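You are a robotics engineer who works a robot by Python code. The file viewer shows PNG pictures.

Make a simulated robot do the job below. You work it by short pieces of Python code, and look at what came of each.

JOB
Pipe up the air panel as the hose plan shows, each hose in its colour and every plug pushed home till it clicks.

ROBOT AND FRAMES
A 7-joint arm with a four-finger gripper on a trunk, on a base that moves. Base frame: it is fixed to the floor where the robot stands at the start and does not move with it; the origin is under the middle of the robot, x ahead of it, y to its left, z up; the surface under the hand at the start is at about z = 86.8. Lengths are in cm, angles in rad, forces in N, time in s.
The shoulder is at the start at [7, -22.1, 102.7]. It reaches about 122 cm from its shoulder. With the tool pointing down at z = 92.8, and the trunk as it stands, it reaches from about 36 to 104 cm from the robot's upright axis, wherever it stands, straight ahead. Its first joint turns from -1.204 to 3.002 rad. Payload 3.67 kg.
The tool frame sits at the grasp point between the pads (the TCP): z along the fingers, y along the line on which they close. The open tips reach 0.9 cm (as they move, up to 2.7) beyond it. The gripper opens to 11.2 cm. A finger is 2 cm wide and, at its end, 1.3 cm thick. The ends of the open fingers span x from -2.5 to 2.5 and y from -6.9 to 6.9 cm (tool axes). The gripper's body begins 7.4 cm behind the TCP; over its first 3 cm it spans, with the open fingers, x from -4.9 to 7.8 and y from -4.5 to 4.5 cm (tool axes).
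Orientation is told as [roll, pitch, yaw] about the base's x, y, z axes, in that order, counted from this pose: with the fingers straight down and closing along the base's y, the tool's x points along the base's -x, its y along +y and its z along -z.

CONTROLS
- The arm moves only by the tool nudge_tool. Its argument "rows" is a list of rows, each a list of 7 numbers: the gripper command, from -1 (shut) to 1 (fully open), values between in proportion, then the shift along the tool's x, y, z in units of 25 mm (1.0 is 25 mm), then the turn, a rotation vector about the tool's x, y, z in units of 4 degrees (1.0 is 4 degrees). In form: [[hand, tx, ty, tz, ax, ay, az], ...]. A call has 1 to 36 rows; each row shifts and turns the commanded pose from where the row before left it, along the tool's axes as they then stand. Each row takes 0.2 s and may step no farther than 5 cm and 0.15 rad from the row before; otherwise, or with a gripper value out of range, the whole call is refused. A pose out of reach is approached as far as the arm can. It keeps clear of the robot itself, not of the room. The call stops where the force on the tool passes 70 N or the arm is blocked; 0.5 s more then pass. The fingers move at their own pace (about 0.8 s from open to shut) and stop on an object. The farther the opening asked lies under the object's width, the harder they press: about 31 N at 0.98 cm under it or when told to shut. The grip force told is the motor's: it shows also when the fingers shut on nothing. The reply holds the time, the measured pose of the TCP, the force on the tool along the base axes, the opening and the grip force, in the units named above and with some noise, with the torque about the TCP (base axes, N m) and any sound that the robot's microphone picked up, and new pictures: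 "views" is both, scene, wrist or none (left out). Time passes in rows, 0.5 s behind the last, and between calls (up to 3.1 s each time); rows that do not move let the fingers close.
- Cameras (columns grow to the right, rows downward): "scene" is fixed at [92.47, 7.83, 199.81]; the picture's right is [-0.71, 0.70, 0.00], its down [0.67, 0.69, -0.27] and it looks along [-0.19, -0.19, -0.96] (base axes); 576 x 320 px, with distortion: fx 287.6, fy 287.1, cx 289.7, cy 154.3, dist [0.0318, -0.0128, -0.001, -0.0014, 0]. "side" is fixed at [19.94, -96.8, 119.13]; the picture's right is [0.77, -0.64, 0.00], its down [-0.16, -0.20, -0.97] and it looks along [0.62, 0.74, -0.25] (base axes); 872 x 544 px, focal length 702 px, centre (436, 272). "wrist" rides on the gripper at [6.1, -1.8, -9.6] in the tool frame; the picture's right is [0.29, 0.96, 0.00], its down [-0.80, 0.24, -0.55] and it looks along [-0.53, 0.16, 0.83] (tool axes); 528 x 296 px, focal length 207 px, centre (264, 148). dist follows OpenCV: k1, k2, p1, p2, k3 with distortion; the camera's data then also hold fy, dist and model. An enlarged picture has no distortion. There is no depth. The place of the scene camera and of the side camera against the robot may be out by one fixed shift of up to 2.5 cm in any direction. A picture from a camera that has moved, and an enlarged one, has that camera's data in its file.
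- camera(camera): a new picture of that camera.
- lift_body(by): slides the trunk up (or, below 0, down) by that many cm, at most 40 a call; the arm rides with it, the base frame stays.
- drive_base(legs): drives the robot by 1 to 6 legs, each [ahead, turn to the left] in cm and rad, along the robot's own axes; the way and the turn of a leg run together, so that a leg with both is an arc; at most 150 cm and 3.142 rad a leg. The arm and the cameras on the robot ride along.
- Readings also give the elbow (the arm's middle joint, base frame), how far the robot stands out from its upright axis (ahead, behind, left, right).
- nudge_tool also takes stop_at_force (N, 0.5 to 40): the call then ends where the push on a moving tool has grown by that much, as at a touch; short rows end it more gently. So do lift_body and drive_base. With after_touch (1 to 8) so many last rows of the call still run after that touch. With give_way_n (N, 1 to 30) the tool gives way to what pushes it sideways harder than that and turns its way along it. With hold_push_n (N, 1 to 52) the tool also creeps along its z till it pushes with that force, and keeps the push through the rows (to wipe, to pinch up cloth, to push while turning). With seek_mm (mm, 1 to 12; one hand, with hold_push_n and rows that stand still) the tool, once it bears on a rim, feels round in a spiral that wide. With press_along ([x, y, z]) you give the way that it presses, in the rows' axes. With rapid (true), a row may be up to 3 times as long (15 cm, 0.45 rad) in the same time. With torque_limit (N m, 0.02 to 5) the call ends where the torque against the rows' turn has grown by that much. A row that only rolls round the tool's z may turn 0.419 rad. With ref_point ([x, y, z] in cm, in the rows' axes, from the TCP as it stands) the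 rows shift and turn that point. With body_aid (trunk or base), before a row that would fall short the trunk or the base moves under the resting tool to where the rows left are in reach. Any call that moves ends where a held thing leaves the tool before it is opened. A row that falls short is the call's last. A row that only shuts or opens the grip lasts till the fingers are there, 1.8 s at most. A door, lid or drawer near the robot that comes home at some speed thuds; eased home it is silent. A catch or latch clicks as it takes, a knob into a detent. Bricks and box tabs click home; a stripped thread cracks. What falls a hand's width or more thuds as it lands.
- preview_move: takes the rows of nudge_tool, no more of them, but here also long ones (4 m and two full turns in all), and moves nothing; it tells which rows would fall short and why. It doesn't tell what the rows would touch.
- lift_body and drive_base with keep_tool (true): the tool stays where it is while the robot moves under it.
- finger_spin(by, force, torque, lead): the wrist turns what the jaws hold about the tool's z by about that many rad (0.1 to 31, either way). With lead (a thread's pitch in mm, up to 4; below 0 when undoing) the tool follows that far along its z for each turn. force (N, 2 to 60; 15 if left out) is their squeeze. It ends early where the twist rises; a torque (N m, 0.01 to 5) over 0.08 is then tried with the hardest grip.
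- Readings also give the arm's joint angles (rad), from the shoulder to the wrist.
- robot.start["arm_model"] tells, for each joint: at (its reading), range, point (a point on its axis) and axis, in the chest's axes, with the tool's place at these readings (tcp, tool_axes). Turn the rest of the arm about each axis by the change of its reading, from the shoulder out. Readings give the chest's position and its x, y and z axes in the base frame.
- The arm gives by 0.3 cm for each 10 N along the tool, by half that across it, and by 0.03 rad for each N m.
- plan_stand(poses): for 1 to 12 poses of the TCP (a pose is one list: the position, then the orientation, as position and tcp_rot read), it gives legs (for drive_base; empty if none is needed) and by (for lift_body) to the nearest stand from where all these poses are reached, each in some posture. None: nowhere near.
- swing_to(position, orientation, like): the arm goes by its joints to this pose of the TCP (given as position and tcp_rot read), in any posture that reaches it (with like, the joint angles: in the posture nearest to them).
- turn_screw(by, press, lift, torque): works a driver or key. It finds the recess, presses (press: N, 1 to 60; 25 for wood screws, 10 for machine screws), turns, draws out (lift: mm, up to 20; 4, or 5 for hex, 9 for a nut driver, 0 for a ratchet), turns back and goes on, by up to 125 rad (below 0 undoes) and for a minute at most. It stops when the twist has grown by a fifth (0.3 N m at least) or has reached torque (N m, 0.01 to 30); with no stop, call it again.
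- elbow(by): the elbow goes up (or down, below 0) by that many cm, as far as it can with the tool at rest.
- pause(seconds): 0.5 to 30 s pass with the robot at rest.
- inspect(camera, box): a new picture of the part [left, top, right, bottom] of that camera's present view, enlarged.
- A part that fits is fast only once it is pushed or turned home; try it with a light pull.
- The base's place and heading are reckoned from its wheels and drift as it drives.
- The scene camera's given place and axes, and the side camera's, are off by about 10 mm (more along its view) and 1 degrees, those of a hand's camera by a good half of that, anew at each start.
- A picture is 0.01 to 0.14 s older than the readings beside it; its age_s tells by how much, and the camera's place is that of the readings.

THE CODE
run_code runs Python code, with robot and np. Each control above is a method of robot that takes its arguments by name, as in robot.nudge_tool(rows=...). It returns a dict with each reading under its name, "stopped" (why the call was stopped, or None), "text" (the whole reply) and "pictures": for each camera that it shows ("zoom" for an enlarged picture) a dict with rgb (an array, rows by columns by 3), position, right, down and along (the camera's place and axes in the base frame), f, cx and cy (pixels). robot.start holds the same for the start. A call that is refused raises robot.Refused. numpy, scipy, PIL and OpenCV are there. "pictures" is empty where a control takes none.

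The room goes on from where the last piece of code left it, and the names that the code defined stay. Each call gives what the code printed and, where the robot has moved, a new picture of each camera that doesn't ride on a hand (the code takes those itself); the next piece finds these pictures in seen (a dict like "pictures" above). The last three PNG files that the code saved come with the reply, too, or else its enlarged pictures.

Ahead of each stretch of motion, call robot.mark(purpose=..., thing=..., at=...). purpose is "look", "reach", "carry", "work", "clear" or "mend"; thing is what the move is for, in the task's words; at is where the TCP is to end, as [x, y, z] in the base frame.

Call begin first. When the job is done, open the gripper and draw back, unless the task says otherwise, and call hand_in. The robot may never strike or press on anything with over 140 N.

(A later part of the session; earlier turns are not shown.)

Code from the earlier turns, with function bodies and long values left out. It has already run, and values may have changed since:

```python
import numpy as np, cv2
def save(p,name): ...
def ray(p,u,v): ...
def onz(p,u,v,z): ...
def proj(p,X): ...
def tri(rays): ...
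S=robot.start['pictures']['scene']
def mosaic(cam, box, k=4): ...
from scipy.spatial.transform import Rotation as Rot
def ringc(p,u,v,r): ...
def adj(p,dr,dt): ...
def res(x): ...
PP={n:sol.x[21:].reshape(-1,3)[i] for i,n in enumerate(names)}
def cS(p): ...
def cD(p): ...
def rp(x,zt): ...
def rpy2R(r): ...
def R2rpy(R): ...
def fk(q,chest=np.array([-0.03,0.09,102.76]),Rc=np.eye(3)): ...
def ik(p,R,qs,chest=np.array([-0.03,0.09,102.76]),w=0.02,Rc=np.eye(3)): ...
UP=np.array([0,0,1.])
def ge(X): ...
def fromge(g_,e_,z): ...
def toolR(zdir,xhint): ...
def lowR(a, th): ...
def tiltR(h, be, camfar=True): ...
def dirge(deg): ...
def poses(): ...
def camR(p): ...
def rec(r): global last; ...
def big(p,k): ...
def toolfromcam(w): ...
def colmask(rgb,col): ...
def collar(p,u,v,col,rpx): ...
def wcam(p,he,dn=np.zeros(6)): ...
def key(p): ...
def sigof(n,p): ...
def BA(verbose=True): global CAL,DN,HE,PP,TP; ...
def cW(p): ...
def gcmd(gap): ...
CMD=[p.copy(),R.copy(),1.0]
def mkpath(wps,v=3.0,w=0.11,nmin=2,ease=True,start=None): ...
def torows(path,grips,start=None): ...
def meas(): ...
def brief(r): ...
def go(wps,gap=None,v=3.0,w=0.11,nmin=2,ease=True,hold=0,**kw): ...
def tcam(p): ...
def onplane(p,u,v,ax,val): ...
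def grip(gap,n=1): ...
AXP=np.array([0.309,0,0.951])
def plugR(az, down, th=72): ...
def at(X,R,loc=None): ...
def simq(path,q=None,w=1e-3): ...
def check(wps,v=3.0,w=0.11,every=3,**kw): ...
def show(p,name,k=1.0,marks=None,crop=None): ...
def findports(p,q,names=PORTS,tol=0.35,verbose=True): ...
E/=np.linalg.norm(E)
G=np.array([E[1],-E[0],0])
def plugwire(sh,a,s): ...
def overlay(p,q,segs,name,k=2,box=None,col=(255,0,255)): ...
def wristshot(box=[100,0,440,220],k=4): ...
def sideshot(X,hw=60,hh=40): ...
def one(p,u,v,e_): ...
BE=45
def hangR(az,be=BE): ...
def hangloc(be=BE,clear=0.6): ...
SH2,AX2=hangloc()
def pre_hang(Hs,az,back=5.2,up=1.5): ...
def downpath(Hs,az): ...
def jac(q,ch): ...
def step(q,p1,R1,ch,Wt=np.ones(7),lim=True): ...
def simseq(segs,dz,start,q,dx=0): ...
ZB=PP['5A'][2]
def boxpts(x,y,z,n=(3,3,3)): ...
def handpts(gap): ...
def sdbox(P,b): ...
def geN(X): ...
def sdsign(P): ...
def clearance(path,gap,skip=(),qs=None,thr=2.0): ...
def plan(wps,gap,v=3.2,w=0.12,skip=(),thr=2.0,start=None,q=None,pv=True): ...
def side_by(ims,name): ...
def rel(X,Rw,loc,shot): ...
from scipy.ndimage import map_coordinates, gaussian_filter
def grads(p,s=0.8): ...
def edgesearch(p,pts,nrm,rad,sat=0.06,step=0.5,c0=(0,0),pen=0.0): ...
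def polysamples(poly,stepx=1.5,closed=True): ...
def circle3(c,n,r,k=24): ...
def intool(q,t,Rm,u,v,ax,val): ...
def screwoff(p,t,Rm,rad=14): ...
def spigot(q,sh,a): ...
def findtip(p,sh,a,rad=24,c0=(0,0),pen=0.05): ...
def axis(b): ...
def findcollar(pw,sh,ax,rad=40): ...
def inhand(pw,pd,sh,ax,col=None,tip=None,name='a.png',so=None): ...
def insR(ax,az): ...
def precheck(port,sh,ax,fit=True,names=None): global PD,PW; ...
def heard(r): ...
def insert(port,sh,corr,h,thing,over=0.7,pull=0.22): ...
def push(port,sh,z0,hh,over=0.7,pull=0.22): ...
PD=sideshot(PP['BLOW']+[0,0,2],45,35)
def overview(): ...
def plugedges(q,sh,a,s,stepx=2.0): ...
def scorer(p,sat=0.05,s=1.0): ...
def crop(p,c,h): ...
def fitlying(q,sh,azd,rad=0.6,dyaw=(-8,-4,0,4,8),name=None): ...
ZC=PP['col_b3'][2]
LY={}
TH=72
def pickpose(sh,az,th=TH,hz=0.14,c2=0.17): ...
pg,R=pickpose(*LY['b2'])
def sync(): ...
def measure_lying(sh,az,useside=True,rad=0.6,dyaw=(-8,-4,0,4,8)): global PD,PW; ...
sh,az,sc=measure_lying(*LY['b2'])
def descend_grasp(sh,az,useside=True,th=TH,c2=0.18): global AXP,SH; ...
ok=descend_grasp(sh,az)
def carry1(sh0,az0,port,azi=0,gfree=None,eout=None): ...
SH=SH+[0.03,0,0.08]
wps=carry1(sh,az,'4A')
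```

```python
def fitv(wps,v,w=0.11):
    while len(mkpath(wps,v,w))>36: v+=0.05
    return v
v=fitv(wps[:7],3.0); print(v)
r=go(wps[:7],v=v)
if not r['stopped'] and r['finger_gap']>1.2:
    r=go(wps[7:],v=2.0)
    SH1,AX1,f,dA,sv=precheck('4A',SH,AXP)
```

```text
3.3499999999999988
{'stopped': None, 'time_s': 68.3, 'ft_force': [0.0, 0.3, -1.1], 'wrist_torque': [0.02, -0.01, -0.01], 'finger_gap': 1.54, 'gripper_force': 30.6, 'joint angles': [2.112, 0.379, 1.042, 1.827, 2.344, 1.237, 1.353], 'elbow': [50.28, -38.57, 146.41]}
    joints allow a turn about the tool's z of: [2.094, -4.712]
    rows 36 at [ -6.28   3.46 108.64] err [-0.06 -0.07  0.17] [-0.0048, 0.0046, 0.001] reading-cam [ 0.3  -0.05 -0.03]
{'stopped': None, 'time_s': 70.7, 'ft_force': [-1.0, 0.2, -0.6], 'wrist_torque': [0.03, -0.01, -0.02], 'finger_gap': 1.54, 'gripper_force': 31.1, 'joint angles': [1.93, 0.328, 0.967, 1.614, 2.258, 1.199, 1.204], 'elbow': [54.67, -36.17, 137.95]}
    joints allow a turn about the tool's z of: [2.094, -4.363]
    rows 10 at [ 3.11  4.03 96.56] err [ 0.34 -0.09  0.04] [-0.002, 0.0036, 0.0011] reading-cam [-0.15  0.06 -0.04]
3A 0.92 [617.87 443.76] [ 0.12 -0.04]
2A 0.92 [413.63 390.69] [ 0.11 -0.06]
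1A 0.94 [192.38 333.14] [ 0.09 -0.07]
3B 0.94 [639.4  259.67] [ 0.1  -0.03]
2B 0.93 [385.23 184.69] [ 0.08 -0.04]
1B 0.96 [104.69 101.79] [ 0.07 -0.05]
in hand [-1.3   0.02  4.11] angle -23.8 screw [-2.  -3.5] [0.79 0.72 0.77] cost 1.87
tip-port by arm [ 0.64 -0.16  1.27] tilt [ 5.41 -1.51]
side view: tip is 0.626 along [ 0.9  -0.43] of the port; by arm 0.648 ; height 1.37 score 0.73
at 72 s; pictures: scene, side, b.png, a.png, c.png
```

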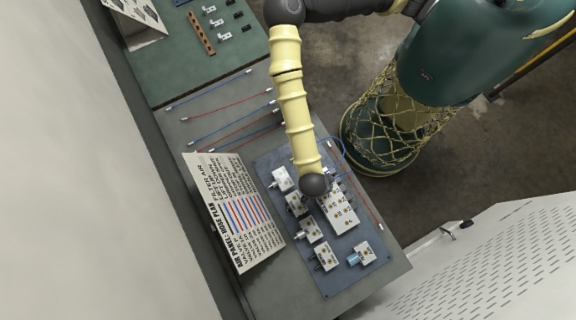

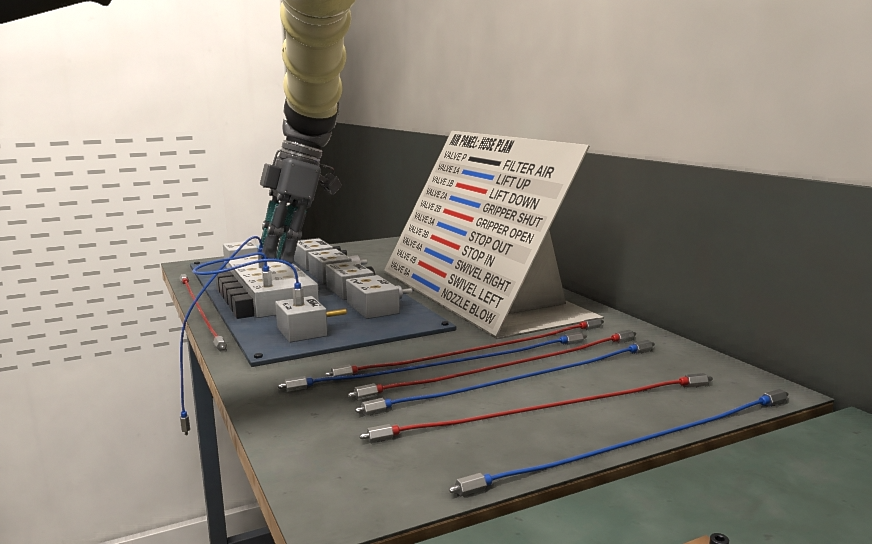

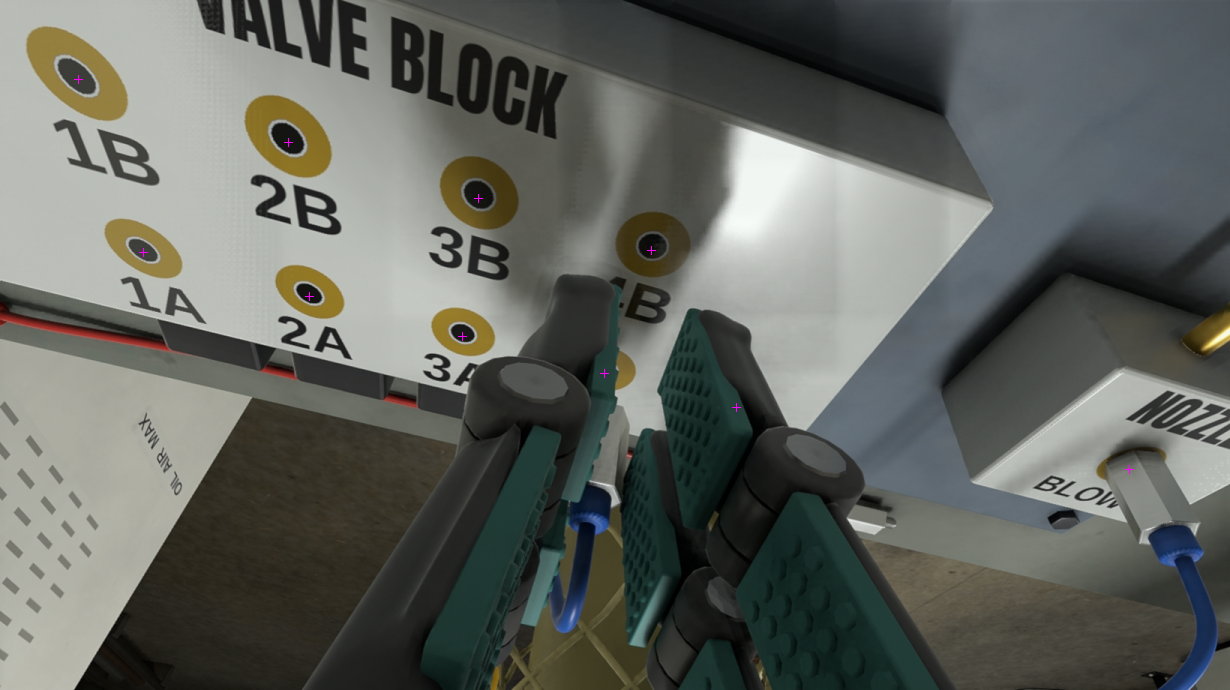

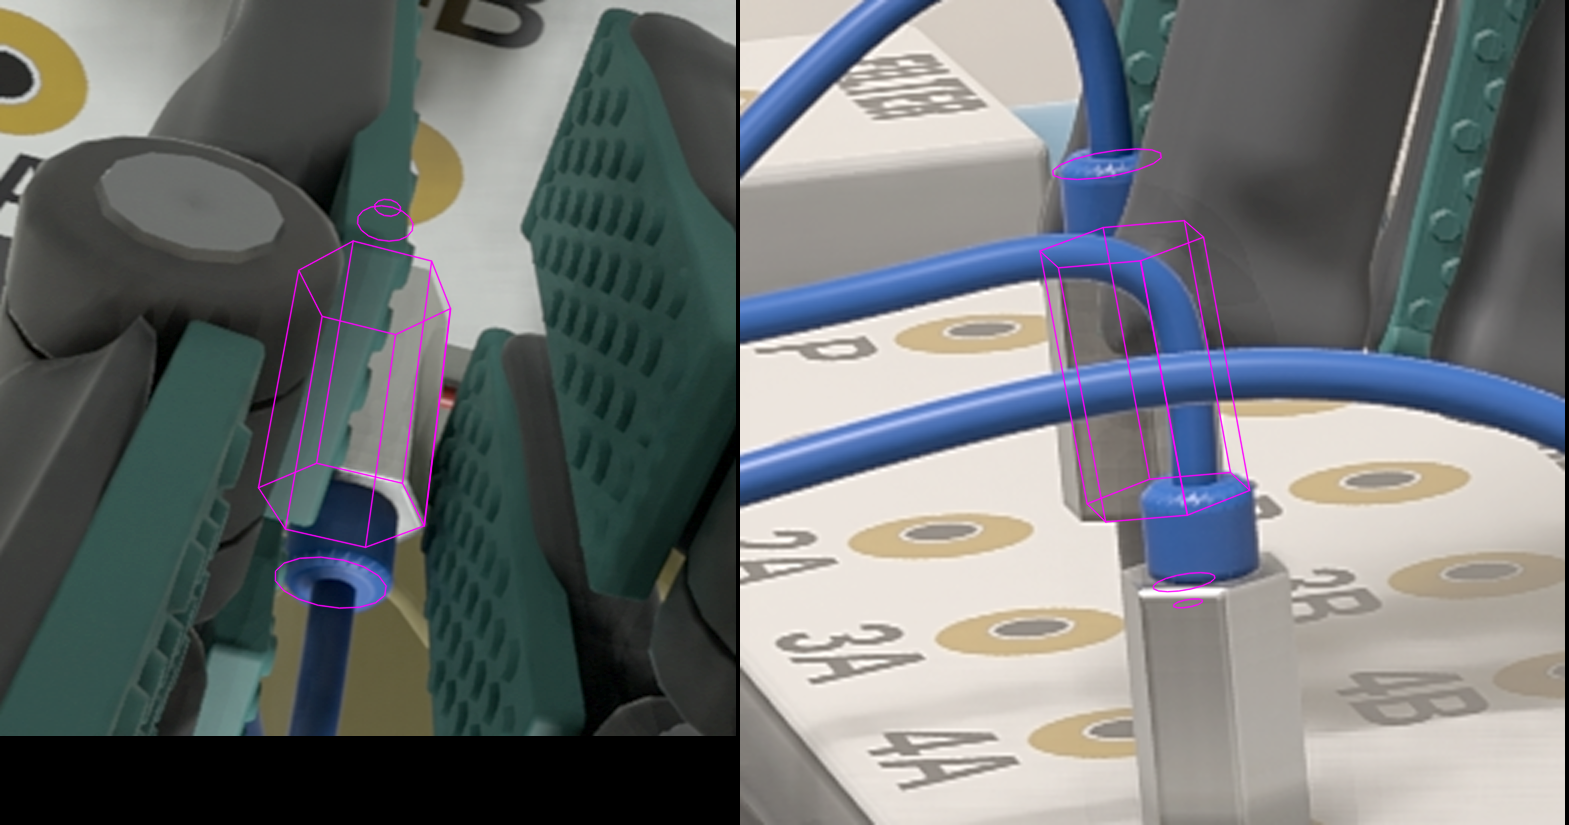

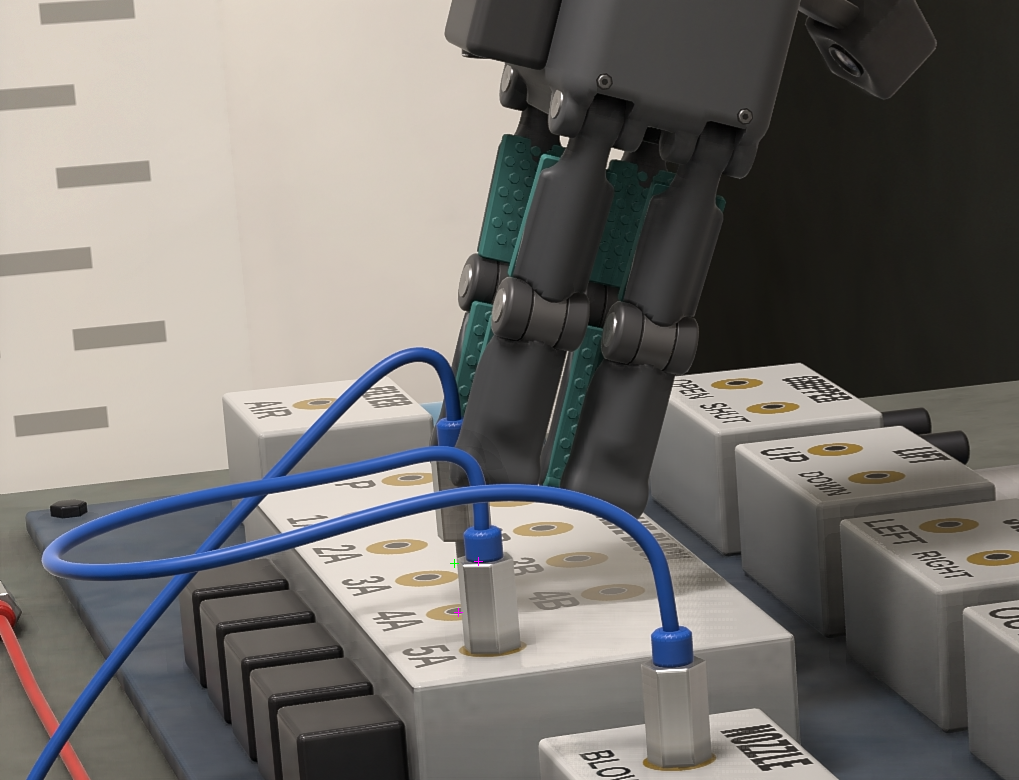

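```python
SH1,AX1=inhand(PW,PD,SH,AXP,tip=(466.8,563))
t,Rm=toolfromcam(PW); tip=t+Rm@(SH1+.75*AX1); print(tip-PP['4A'],np.degrees(Rm@AX1)[:2])
def portoff(f,near=None,r=9):
    q=cW(PW); d=[(onz(q,*c,ZB)-PP[n])[:2] for n,c in f.items() if near is None or np.linalg.norm(PP[n]-PP[near])<r]
    return np.mean(d,axis=0) if d else np.zeros(2)
print(portoff(f,'4A'))
```

```text
in hand [-1.52  0.02  4.22] angle -20.0 screw [-2.  -3.5] [0.79 0.   0.77] cost 1.06
[ 0.36 -0.08  1.24] [ 1.76 -0.61]
[ 0.11 -0.04]
at 72 s; pictures: a.png
```

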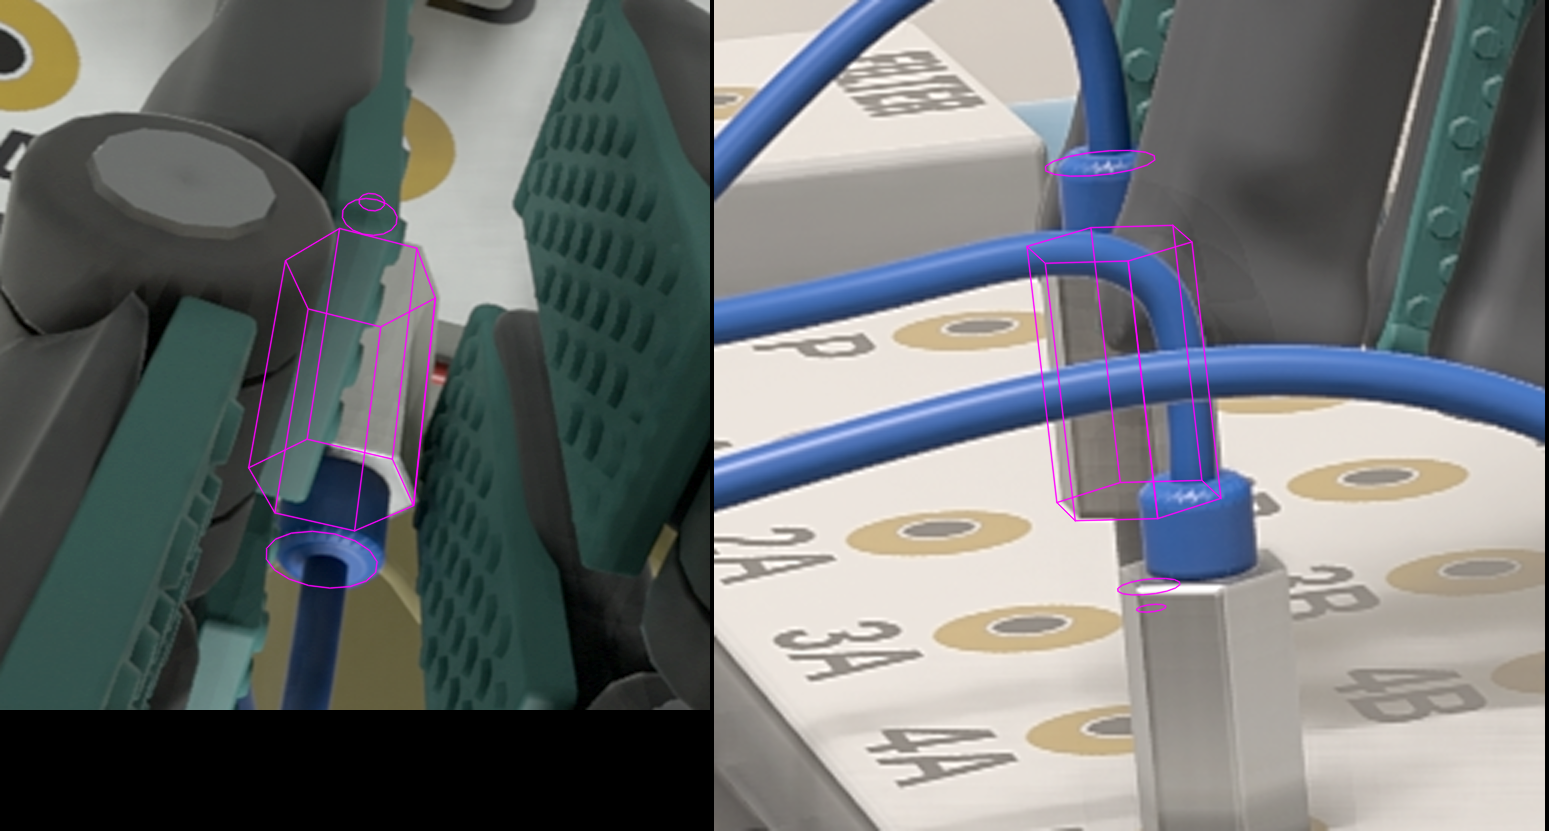

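```python
def insert(port,sh,corr,h,thing,over=0.62,pull=0.3):
    R=CMD[1].copy(); p0=CMD[0]+np.r_[corr,0]
    robot.mark(purpose='work',thing=thing,at=(p0-[0,0,h]).tolist())
    t0,Rm=meas(); z0=(t0+Rm@sh)[2]-h
    r=go([(p0-[0,0,max(0.1,min(0.7,h-1.3))],R),(p0-[0,0,h-0.45],R)],v=0.35,ease=False,stop_at_force=7)
    t,Rm=meas(); hh=(t+Rm@sh)[2]-z0; print('shoulder at',round(hh,2))
    global Z0; Z0=z0
    if hh>0.76: print('NOT ENTERED'); return False
    if np.hypot(*r['ft_force'][:2])>5: print('SIDE LOAD'); return False
    if not r['stopped']: hh=0.45
    return push(port,sh,z0,hh,over,pull)
ok=insert('4A',SH1,[-0.27,0.07],2.09,'blue hose, first plug pushed into VALVE 4A')
PD=sideshot(PP['4A']+[0,0,2],45,35); show(PD,'a.png',1.0)
```

```text
{'stopped': None, 'time_s': 73.1, 'ft_force': [-0.9, 0.3, 6.5], 'wrist_torque': [0.07, 0.19, 0.02], 'finger_gap': 1.54, 'gripper_force': 31.2, 'joint angles': [1.915, 0.325, 0.96, 1.614, 2.253, 1.185, 1.206], 'elbow': [54.7, -36.01, 137.72]}
    joints allow a turn about the tool's z of: [2.094, -4.363]
    rows 5 at [ 2.69  4.06 95.2 ] err [ 0.21 -0.03  0.32] [-0.0013, 0.0089, -0.0008] reading-cam [ 0.09  0.02 -0.04]
shoulder at 0.73
{'stopped': None, 'time_s': 74.3, 'ft_force': [-1.2, 0.6, 14.1], 'wrist_torque': [0.12, 0.36, 0.05], 'finger_gap': 1.54, 'gripper_force': 30.4, 'joint angles': [1.902, 0.323, 0.958, 1.607, 2.253, 1.183, 1.199], 'elbow': [55.42, -35.9, 136.83]}
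    joints allow a turn about the tool's z of: [2.094, -4.363] | heard: snap
    rows 5 at [ 2.75  4.06 94.54] err [ 0.27 -0.04  0.73] [-0.0011, 0.0146, 0.001] reading-cam [-0.01  0.02 -0.13]
shoulder at 0.08 heard: snap
{'stopped': None, 'time_s': 75.4, 'ft_force': [-1.1, 1.1, -11.4], 'wrist_torque': [0.02, -0.27, 0.0], 'finger_gap': 1.54, 'gripper_force': 29.8, 'joint angles': [1.913, 0.323, 0.953, 1.623, 2.239, 1.169, 1.215], 'elbow': [54.91, -35.92, 137.27]}
    mean force: [-0.64, 1.51, -9.74] | joints allow a turn about the tool's z of: [2.094, -4.363]
    rows 5 at [ 2.72  4.1  94.57] err [ 0.25 -0.   -0.27] [-0.0041, -0.002, -0.0003] reading-cam [-0.   -0.12 -0.08]
pull [-0.64, 1.51, -9.74] shoulder at 0.06
at 75 s; pictures: scene, side, a.png
```

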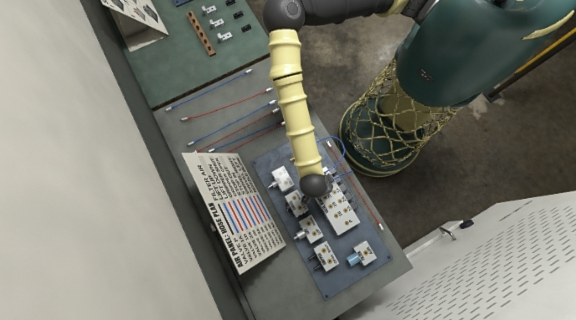

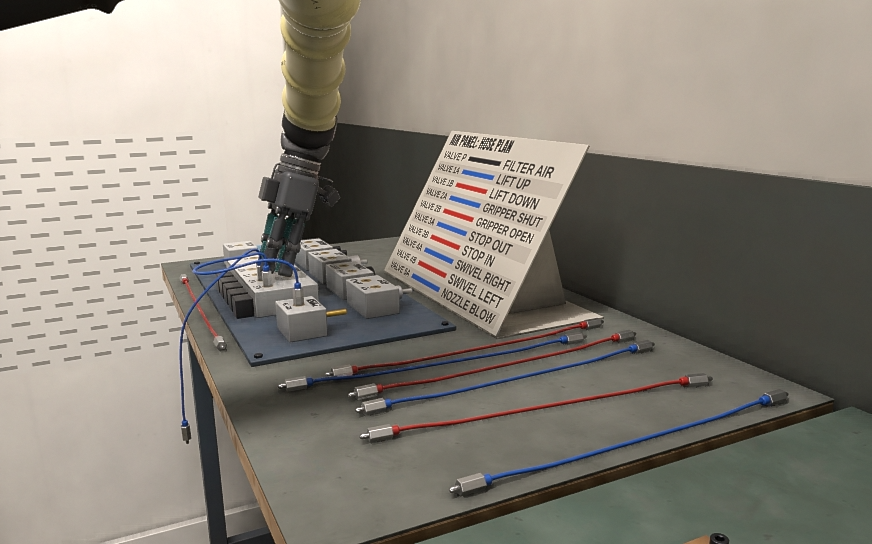

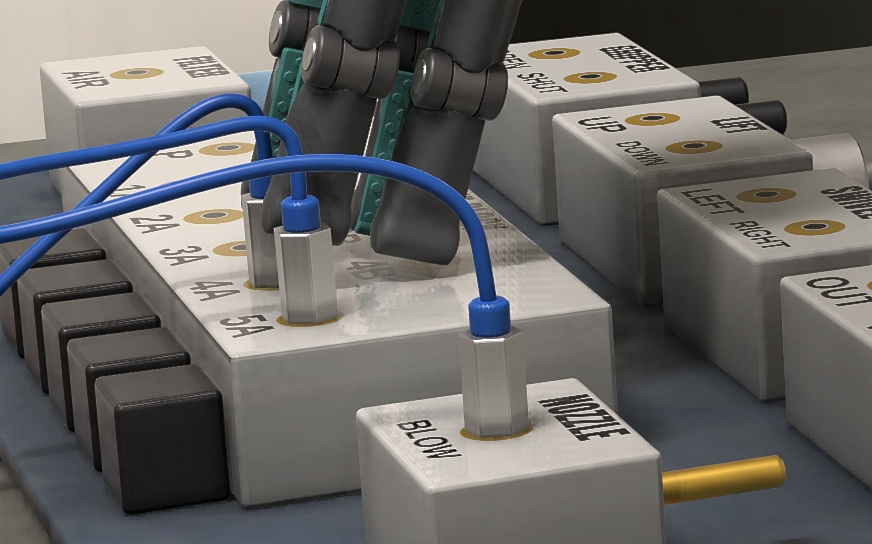

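```python
def findhang(col,e0,z0=69.5,g0=-14.3,rpx=19):
    X=fromge(g0,e0,z0); pd=sideshot(X,45,50); q=cD(pd); u=proj(q,X)
    m=colmask(pd['rgb'],col).astype(np.uint8); m=cv2.morphologyEx(m,cv2.MORPH_CLOSE,np.ones((5,5),np.uint8))
    m=cv2.morphologyEx(m,cv2.MORPH_OPEN,cv2.getStructuringElement(cv2.MORPH_ELLIPSE,(23,23))); n,lab,st,ce=cv2.connectedComponentsWithStats(m)
    i=1+np.argmin(np.linalg.norm(ce[1:]-u,axis=1)); return pd,ce[i]+.5
def edge_e(col,e0):
    X=fromge(-11.5,e0,86.8); c=proj(cS(S),X); ps=mosaic('scene',[c[0]-30,c[1]-25,c[0]+30,c[1]+25],6); q=cS(ps)
    es=np.arange(e0-4,e0+4,.05); m=colmask(ps['rgb'],col).astype(float) if col!='k' else 1.-ps['rgb'].mean(2)/255
    U=np.array([proj(q,fromge(-11.3,x,87.0)) for x in es]); val=gaussian_filter(map_coordinates(m,[U[:,1]-.5,U[:,0]-.5],order=1),3); return es[val.argmax()],val.max(),ps
e_,sc,ps=edge_e('b',4); pd,c=findhang('b',e_); Xc=one(cD(pd),*c,e_-.3); print(e_,sc,ge(Xc)); show(pd,'a.png',1,[(c,)]); save(big(ps,2),'b.png')
Hs=Xc-2.78*UP
def tohang(Hs,az=20):
    p0=CMD[0].copy(); e_=ge(Hs)[1]; g_=ge(Hs)[0]+14.2
    return [(p0+[0,0,5]+0.3*G,CMD[1]),(fromge(-3,e_+.5,106),tiltR(dirge(az/3),-8)),(fromge(-16+g_,e_+1,102),hangR(az,12)),(fromge(-21+g_,e_+1,86),hangR(az,28)),pre_hang(Hs,az)]
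wps=tohang(Hs); plan(wps,2.5,skip=('4A',))
```

```text
3.9000000000000004 0.8123903897752507 [-14.13   3.6   69.28]
21 rows; end q [ 1.73 -0.22  0.5   2.23  0.46  1.39  2.84] margin 0.16 j 7 err 0.0 step 0.18 min|q6| 0.79 elb [ 57.  -9. 127.]
   near: {('finger', 'vb'): (1.64, 0), ('finger', 'plug5A'): (0.74, 0)}
    every row is in reach
at 75 s; pictures: scene, side, a.png, b.png
```

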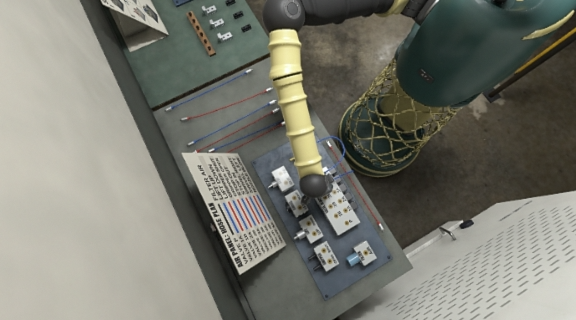

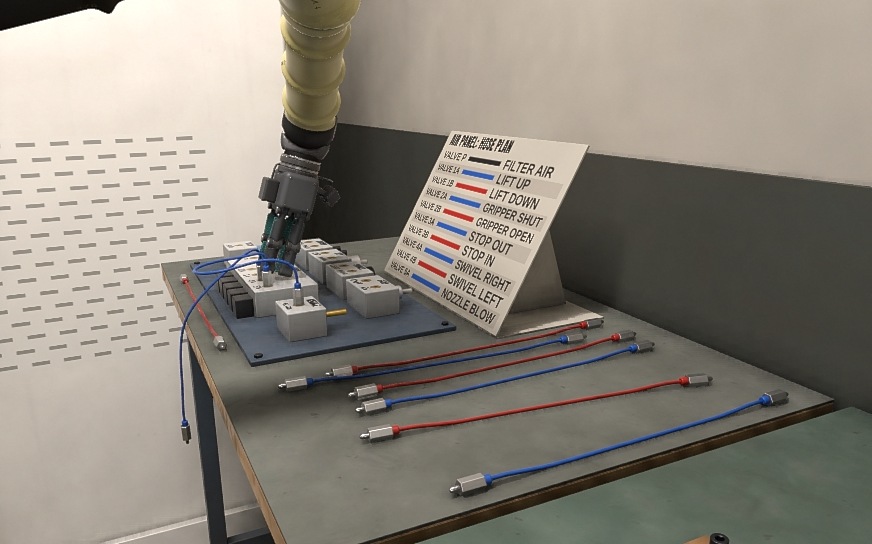

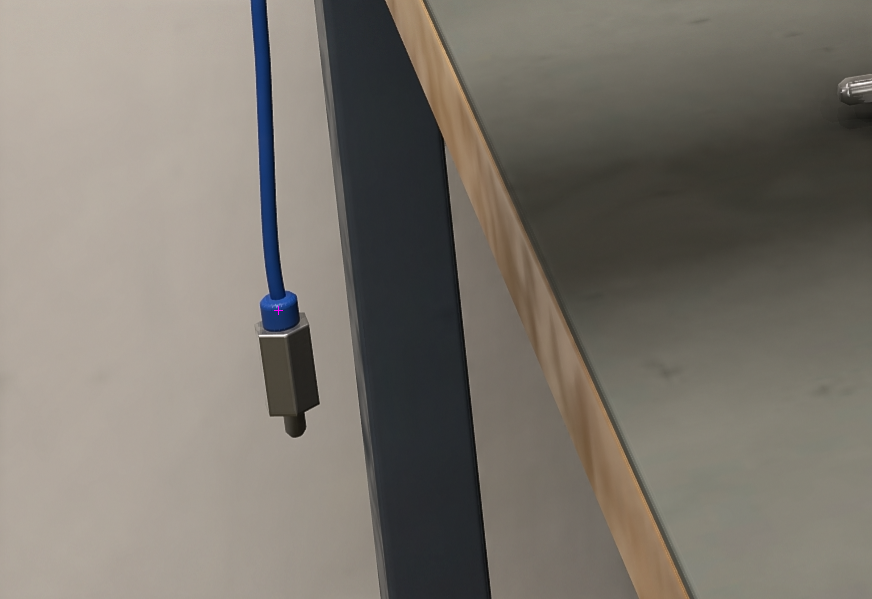

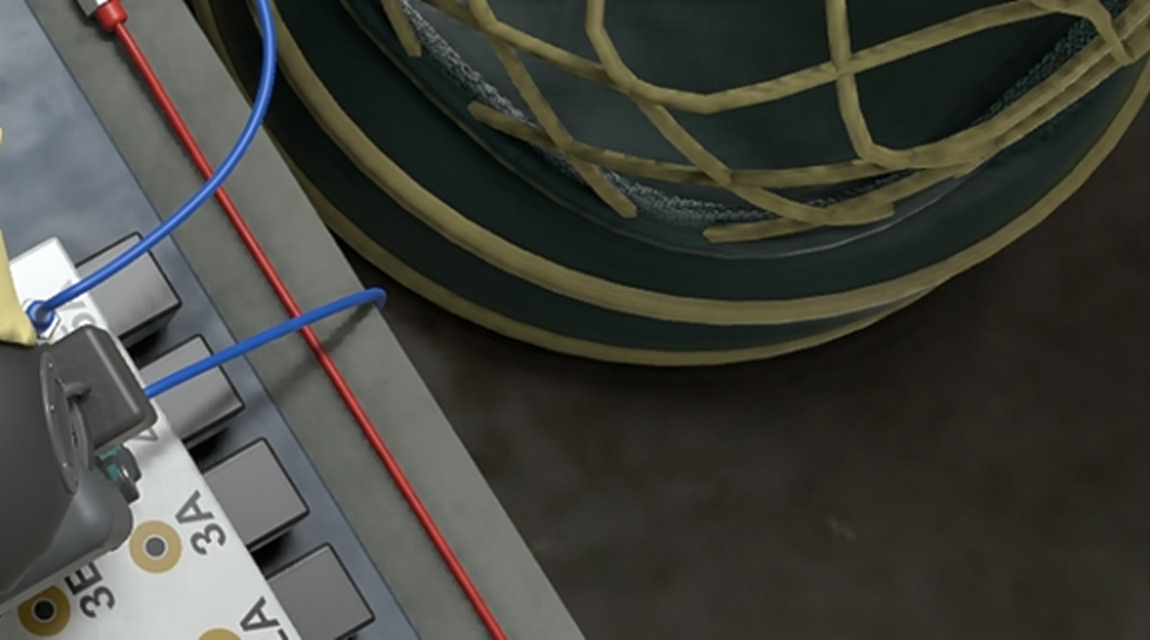

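```python
def go(wps,gap=None,v=3.0,w=0.11,nmin=2,ease=True,hold=0,gaprow=0,**kw):
    path=mkpath(wps,v,w,nmin,ease); path+= [path[-1]]*hold
    g_=CMD[2] if gap is None else gcmd(gap); gs=[CMD[2] if i<gaprow else g_ for i in range(len(path))]
    for i in range(0,len(path),36):
        ch=path[i:i+36]; rows=torows(ch,gs[i:i+36])
        r=rec(robot.nudge_tool(rows=rows,**kw)); CMD[0],CMD[1],CMD[2]=ch[-1][0].copy(),ch[-1][1].copy(),gs[i:i+36][-1]
        if r['stopped']: break
    print({k:r[k] for k in('stopped','ft_force','finger_gap','joint angles')},heard(r)); m=meas()
    print('    rows',len(path),'at',ge(m[0]),'err',(m[0]-CMD[0]).round(2),Rot.from_matrix(m[1]@CMD[1].T).as_rotvec().round(3).tolist())
    if r['stopped']: CMD[0],CMD[1]=m
    return r
def measure_hang(col,Hs):
    global PW,PD
    PW=wristshot([170,0,370,200]); t,Rm=toolfromcam(PW); PD=sideshot(Hs+[0,0,4]-6*G,95,75); so,s1=screwoff(PD,t,Rm); print('screw',so,round(s1,2))
    if s1<0.55: so=np.array([0,-5.])
    qd=dict(cD(PD)); qd['cx']+=so[0]; qd['cy']+=so[1]; qw=cW(PW); cs=[]
    for p_,q in((PW,qw),(PD,qd)):
        X=Hs+2.75*UP; s_=q['f']/((X-q['position'])@q['along']); u=proj(q,X)
        m=cmask(p_['rgb'],col).astype(np.uint8); m=cv2.morphologyEx(m,cv2.MORPH_CLOSE,np.ones((5,5),np.uint8))
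        k=int(0.68*s_)|1; m=cv2.morphologyEx(m,cv2.MORPH_OPEN,cv2.getStructuringElement(cv2.MORPH_ELLIPSE,(k,k))); n,lab,st,ce=cv2.connectedComponentsWithStats(m)
        i=1+np.argmin(np.linalg.norm(ce[1:]-u,axis=1)); cs.append(ce[i]+.5)
    Xc,er=tri([ray(qw,*cs[0]),ray(qd,*cs[1])]); tp,sc=findtip(PD,Xc-2.75*UP,-UP,rad=16,c0=so)
    o,d=ray(qd,*tp); n=np.array([d[0],d[1],0]); Xt=o+d*((Xc-o)@n)/(d@n); a=(Xt-Xc)/np.linalg.norm(Xt-Xc)
    sh=Xc+2.75*a; print('collar',ge(Xc),np.round(er,2),'len',round(np.linalg.norm(Xt-Xc),2),'lean',np.degrees([a@G,a@E]),round(sc,2))
    side_by([overlay(PW,qw,plugwire(sh,a,G),None,3),overlay(PD,qd,plugwire(sh,a,G),None,3)],'a.png'); save(PW,'b.png')
    return sh,a
def cmask(rgb,col): return colmask(rgb,col)
robot.mark(purpose='clear',thing='blue hose, plug in VALVE 4A',at=wps[0][0].tolist())
r=grip(2.5); sync(); wps=tohang(Hs)
robot.mark(purpose='reach',thing='blue hose, hanging second plug',at=at(Hs,hangR(20),SH2)[0].tolist())
r=go(wps,gap=4.6,gaprow=6,v=3.2,w=0.12)
Hs,ha=measure_hang('b',Hs)
```

```text
{'stopped': None, 'time_s': 77.5, 'ft_force': [-0.1, 0.1, -0.3], 'wrist_torque': [0.01, -0.01, -0.03], 'finger_gap': 2.48, 'gripper_force': 0.1, 'joint angles': [1.909, 0.325, 0.956, 1.621, 2.243, 1.169, 1.21], 'elbow': [54.94, -35.72, 137.07]}
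    mean force: [-0.07, 0.17, -0.11] | joints allow a turn about the tool's z of: [2.094, -4.363]
{'stopped': None, 'ft_force': [-0.2, 0.3, 0.2], 'finger_gap': 4.53, 'joint angles': [1.646, -0.066, 0.593, 2.236, 0.41, 1.464, 2.662]} 
    rows 21 at [-19.08   1.51  72.56] err [ 0.08 -0.27  0.36] [-0.001, -0.001, 0.004]
screw [-1.5 -6. ] 0.72
collar [-14.09   3.8   69.03] [0.03 0.03] len 3.55 lean [ 1.15 -0.08] 1.0
at 82 s; pictures: scene, side, a.png, b.png
```

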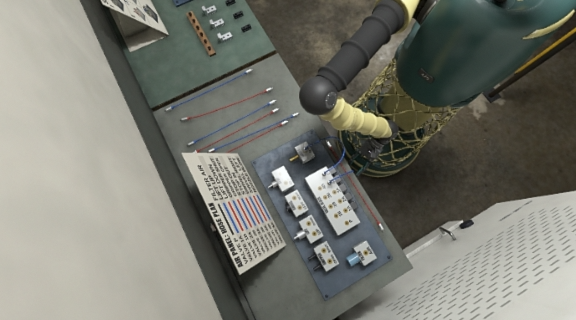

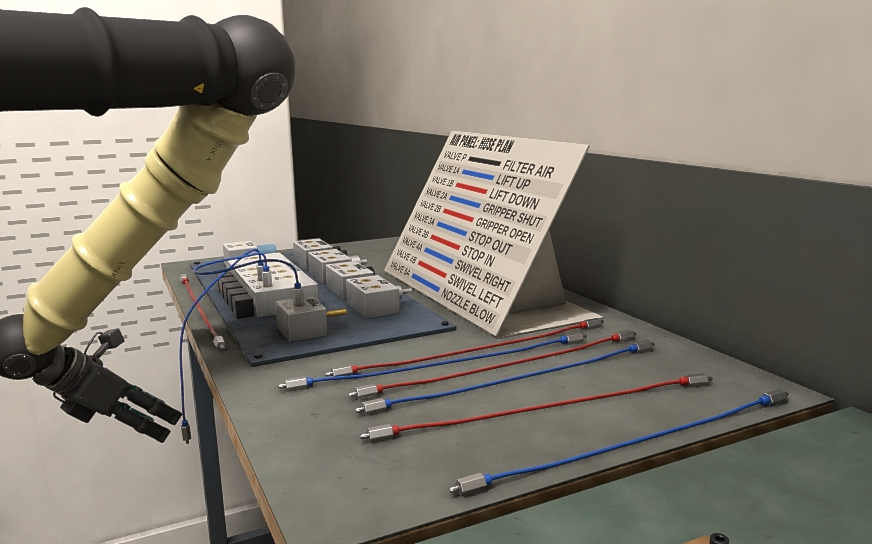

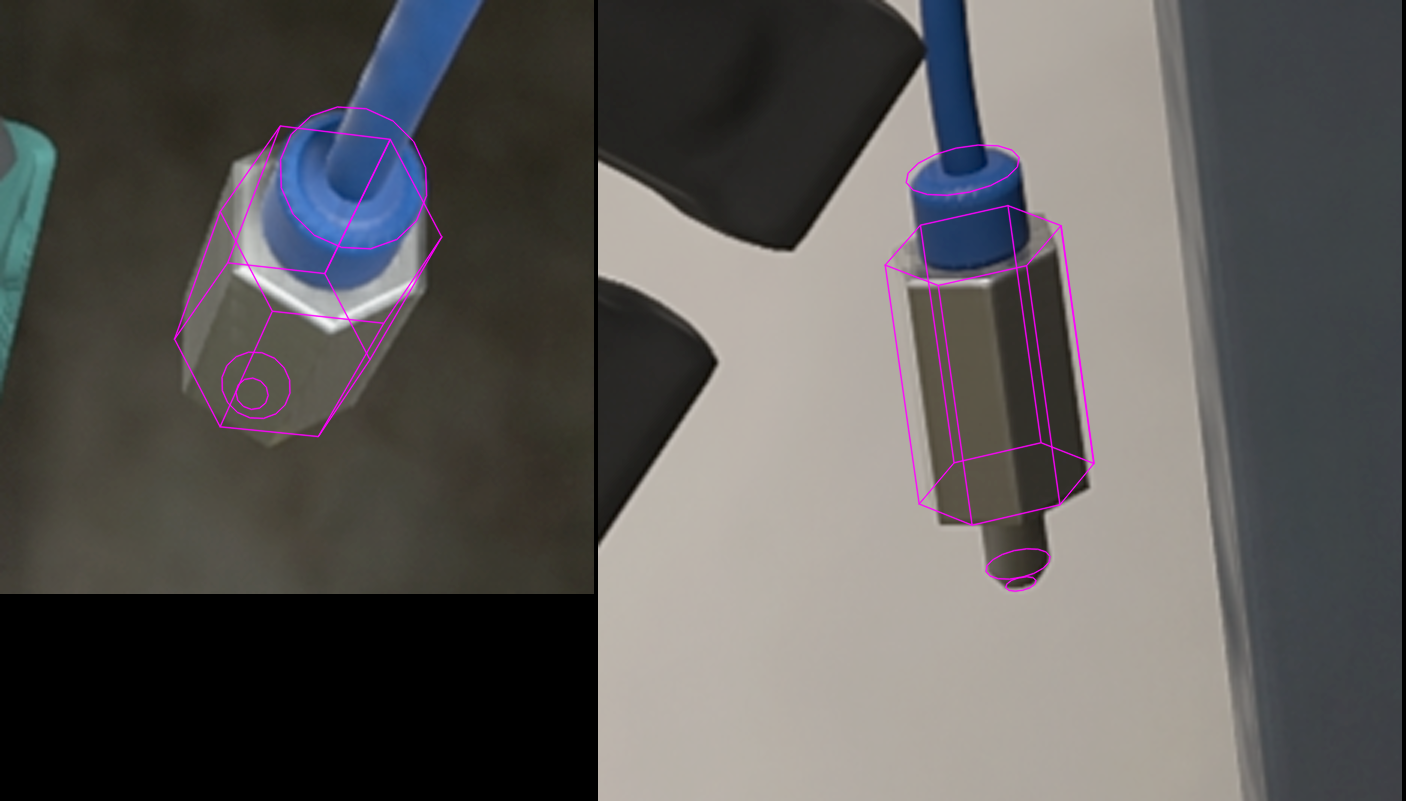

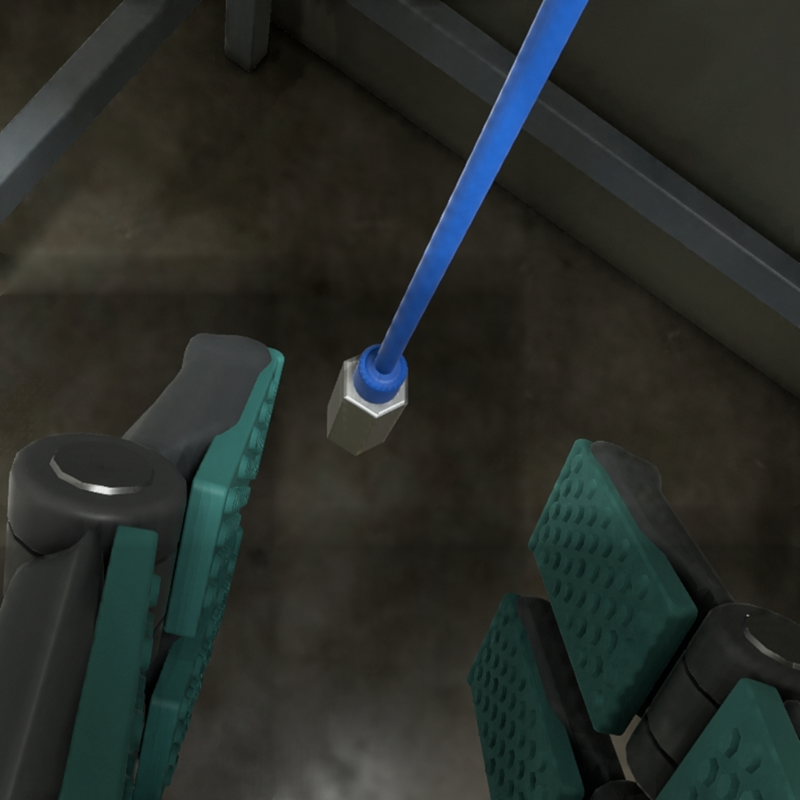

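```python
def hanggrasp(Hs,az=20,be=BE):
    global PW,PD
    loc,ax=hangloc(be); loc=loc+0.1*np.array([np.cos(np.radians(be)),0,np.sin(np.radians(be))])
    t,Rm=toolfromcam(PW); CMD[0],CMD[1]=t.copy(),Rm.copy()
    r=go([at(Hs,hangR(az,be),loc)],gap=3.2,v=1.6)
    r=grip(0)
    PW=wristshot([180,80,360,220],6); PD=sideshot(Hs+[0,0,4]-3*G,80,70)
    return inhand(PW,PD,loc,ax)
sh2,ax2=hanggrasp(Hs)
```

```text
{'stopped': None, 'ft_force': [1.1, 0.6, -0.8], 'finger_gap': 3.16, 'joint angles': [1.641, -0.044, 0.59, 2.124, 0.407, 1.363, 2.608]} 
    rows 6 at [-14.41   3.64  70.43] err [-0.08 -0.03 -0.05] [-0.002, -0.001, -0.006]
{'stopped': None, 'time_s': 84.5, 'ft_force': [-0.8, -0.3, 0.8], 'wrist_torque': [0.02, 0.01, 0.02], 'finger_gap': 1.36, 'gripper_force': 30.8, 'joint angles': [1.641, -0.042, 0.59, 2.124, 0.405, 1.361, 2.608], 'elbow': [59.11, -18.16, 123.24]}
    mean force: [0.18, 0.08, -0.11] | joints allow a turn about the tool's z of: [2.443, -5.934]
in hand [-2.76  0.03  3.13] angle 44.5 screw [ 3.5 -5. ] [0.75 1.   0.56] cost 1.12
at 85 s; pictures: scene, side, a.png
```

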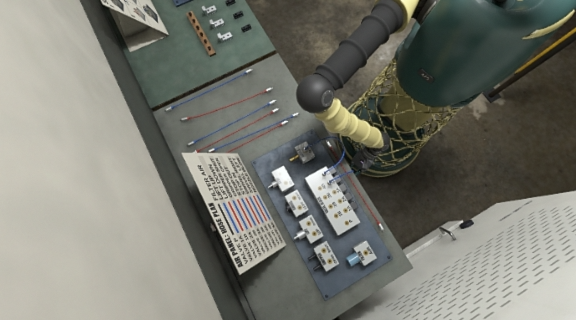

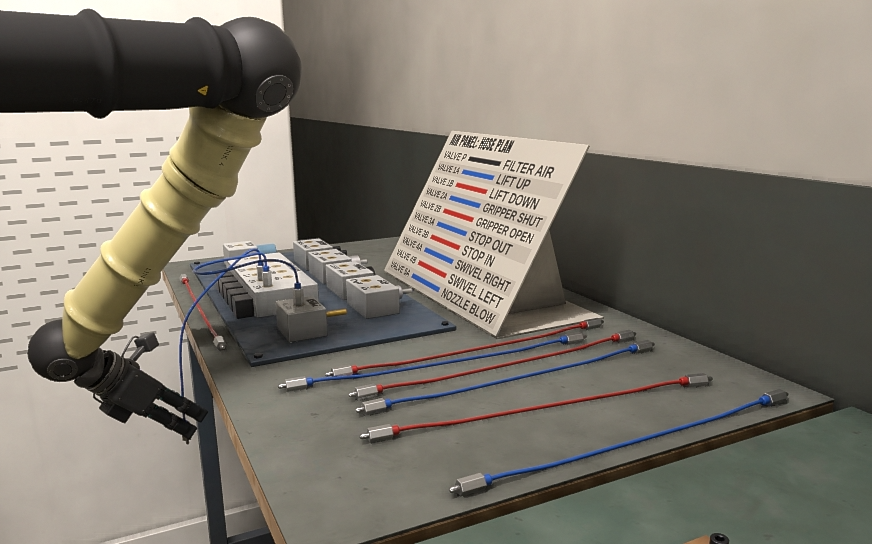

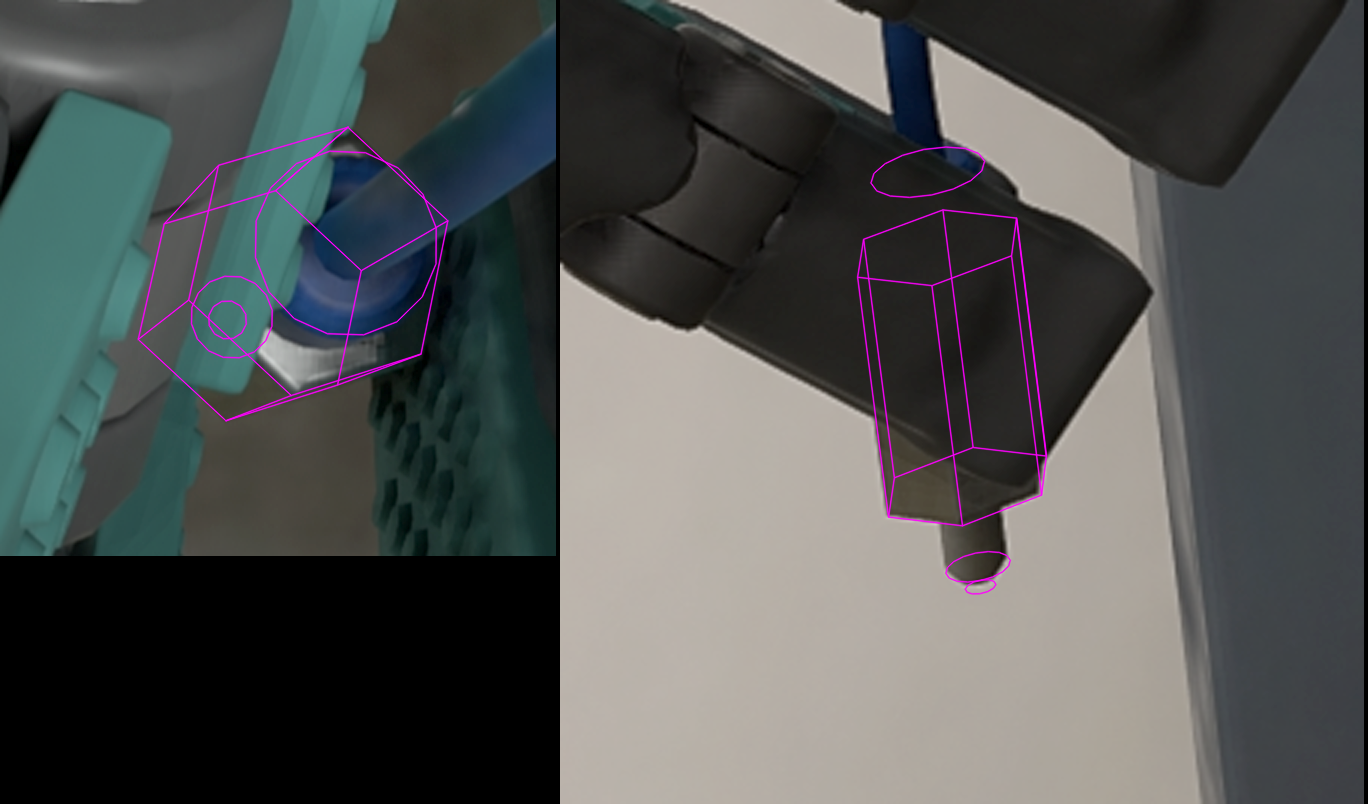

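```python
def rise(Hs,sh,az=15):
    e_=ge(Hs)[1]; z_=Hs[2]
    return [at(fromge(-18.5,e_,min(z_+9.5,78)),hangR(az,36),sh),at(fromge(-19,e_,86),hangR(az,25),sh),at(fromge(-17,e_,96),hangR(az+5,25),sh)]
sync()
R=insR(ax2,75)
wps=rise(Hs,sh2)+[at(fromge(-9,-2,102),hangR(35,33),sh2),at(fromge(3,-6,102),hangR(60,42),sh2),at(fromge(12.5,-2,98),R,sh2)]
st,q=plan(wps,1.36,thr=3,v=2.6)
w2=[at(PP['RIGHT']+[0,0,3.5]-.5*E,R,sh2),at(PP['RIGHT']+[0,0,2],R,sh2),at(PP['RIGHT'],R,sh2)]
plan(w2,1.36,thr=3,start=st,q=q)
```

```text
27 rows; end q [ 2.36  0.23  0.25  1.9   1.26 -0.36  0.85] margin 0.13 j 4 err 0.0 step 0.27 min|q6| 0.07 elb [ 45. -33. 156.]
   near: {('finger', 'table'): (2.15, 6)}
    every row is in reach
5 rows; end q [ 2.19  0.22  0.34  1.78  1.33 -0.29  0.76] margin 0.6 j 2 err 0.0 step 0.05 min|q6| 0.29 elb [ 50. -33. 149.]
   near: {('finger', 'act'): (0.52, 4)}
at 85 s; pictures: scene, side
```

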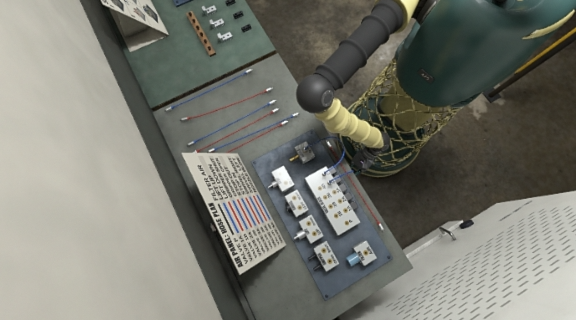

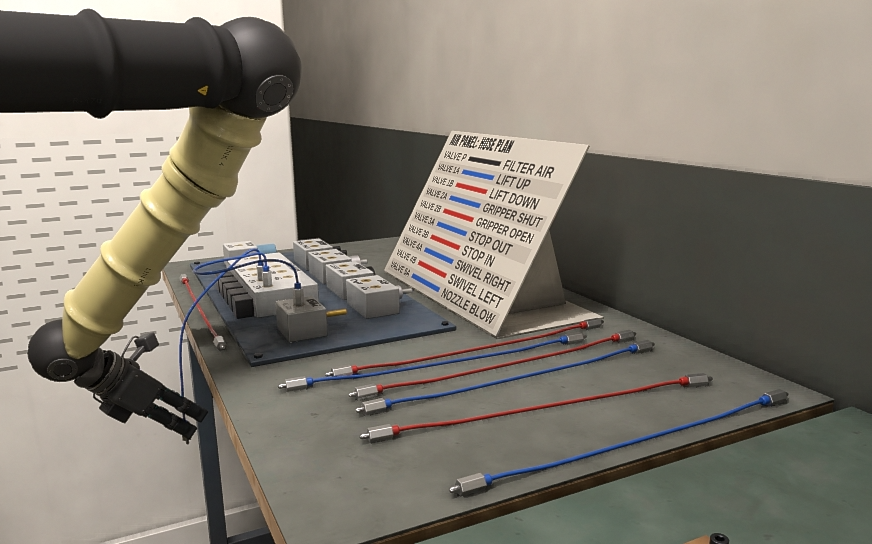

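```python
R=insR(ax2,-10)
wps=rise(Hs,sh2)[:2]+[at(fromge(-16.5,6.5,95),hangR(12,26),sh2),at(fromge(-8,11,99),hangR(0,34),sh2),at(fromge(3,11.5,99),hangR(-10,40),sh2),at(fromge(12,5.5,97),R,sh2)]
st,q=plan(wps,1.36,thr=3,v=2.6)
w2=[at(PP['RIGHT']+[0,0,3.5]+.5*E,R,sh2),at(PP['RIGHT']+[0,0,2],R,sh2),at(PP['RIGHT'],R,sh2)]
plan(w2,1.36,thr=4,start=st,q=q)
```

```text
26 rows; end q [2.11 0.15 0.82 1.85 1.19 1.18 2.2 ] margin 0.2 j 4 err 0.0 step 0.1 min|q6| 1.1 elb [ 53. -27. 147.]
   near: {('finger', 'table'): (2.15, 6)}
    every row is in reach
5 rows; end q [2.03 0.18 0.75 1.82 1.09 1.13 2.23] margin 0.56 j 2 err 0.0 step 0.04 min|q6| 1.13 elb [ 54. -29. 143.]
   near: {('finger', 'act'): (0.52, 4), ('knuckle', 'act'): (3.59, 4)}
at 85 s; pictures: scene, side
```

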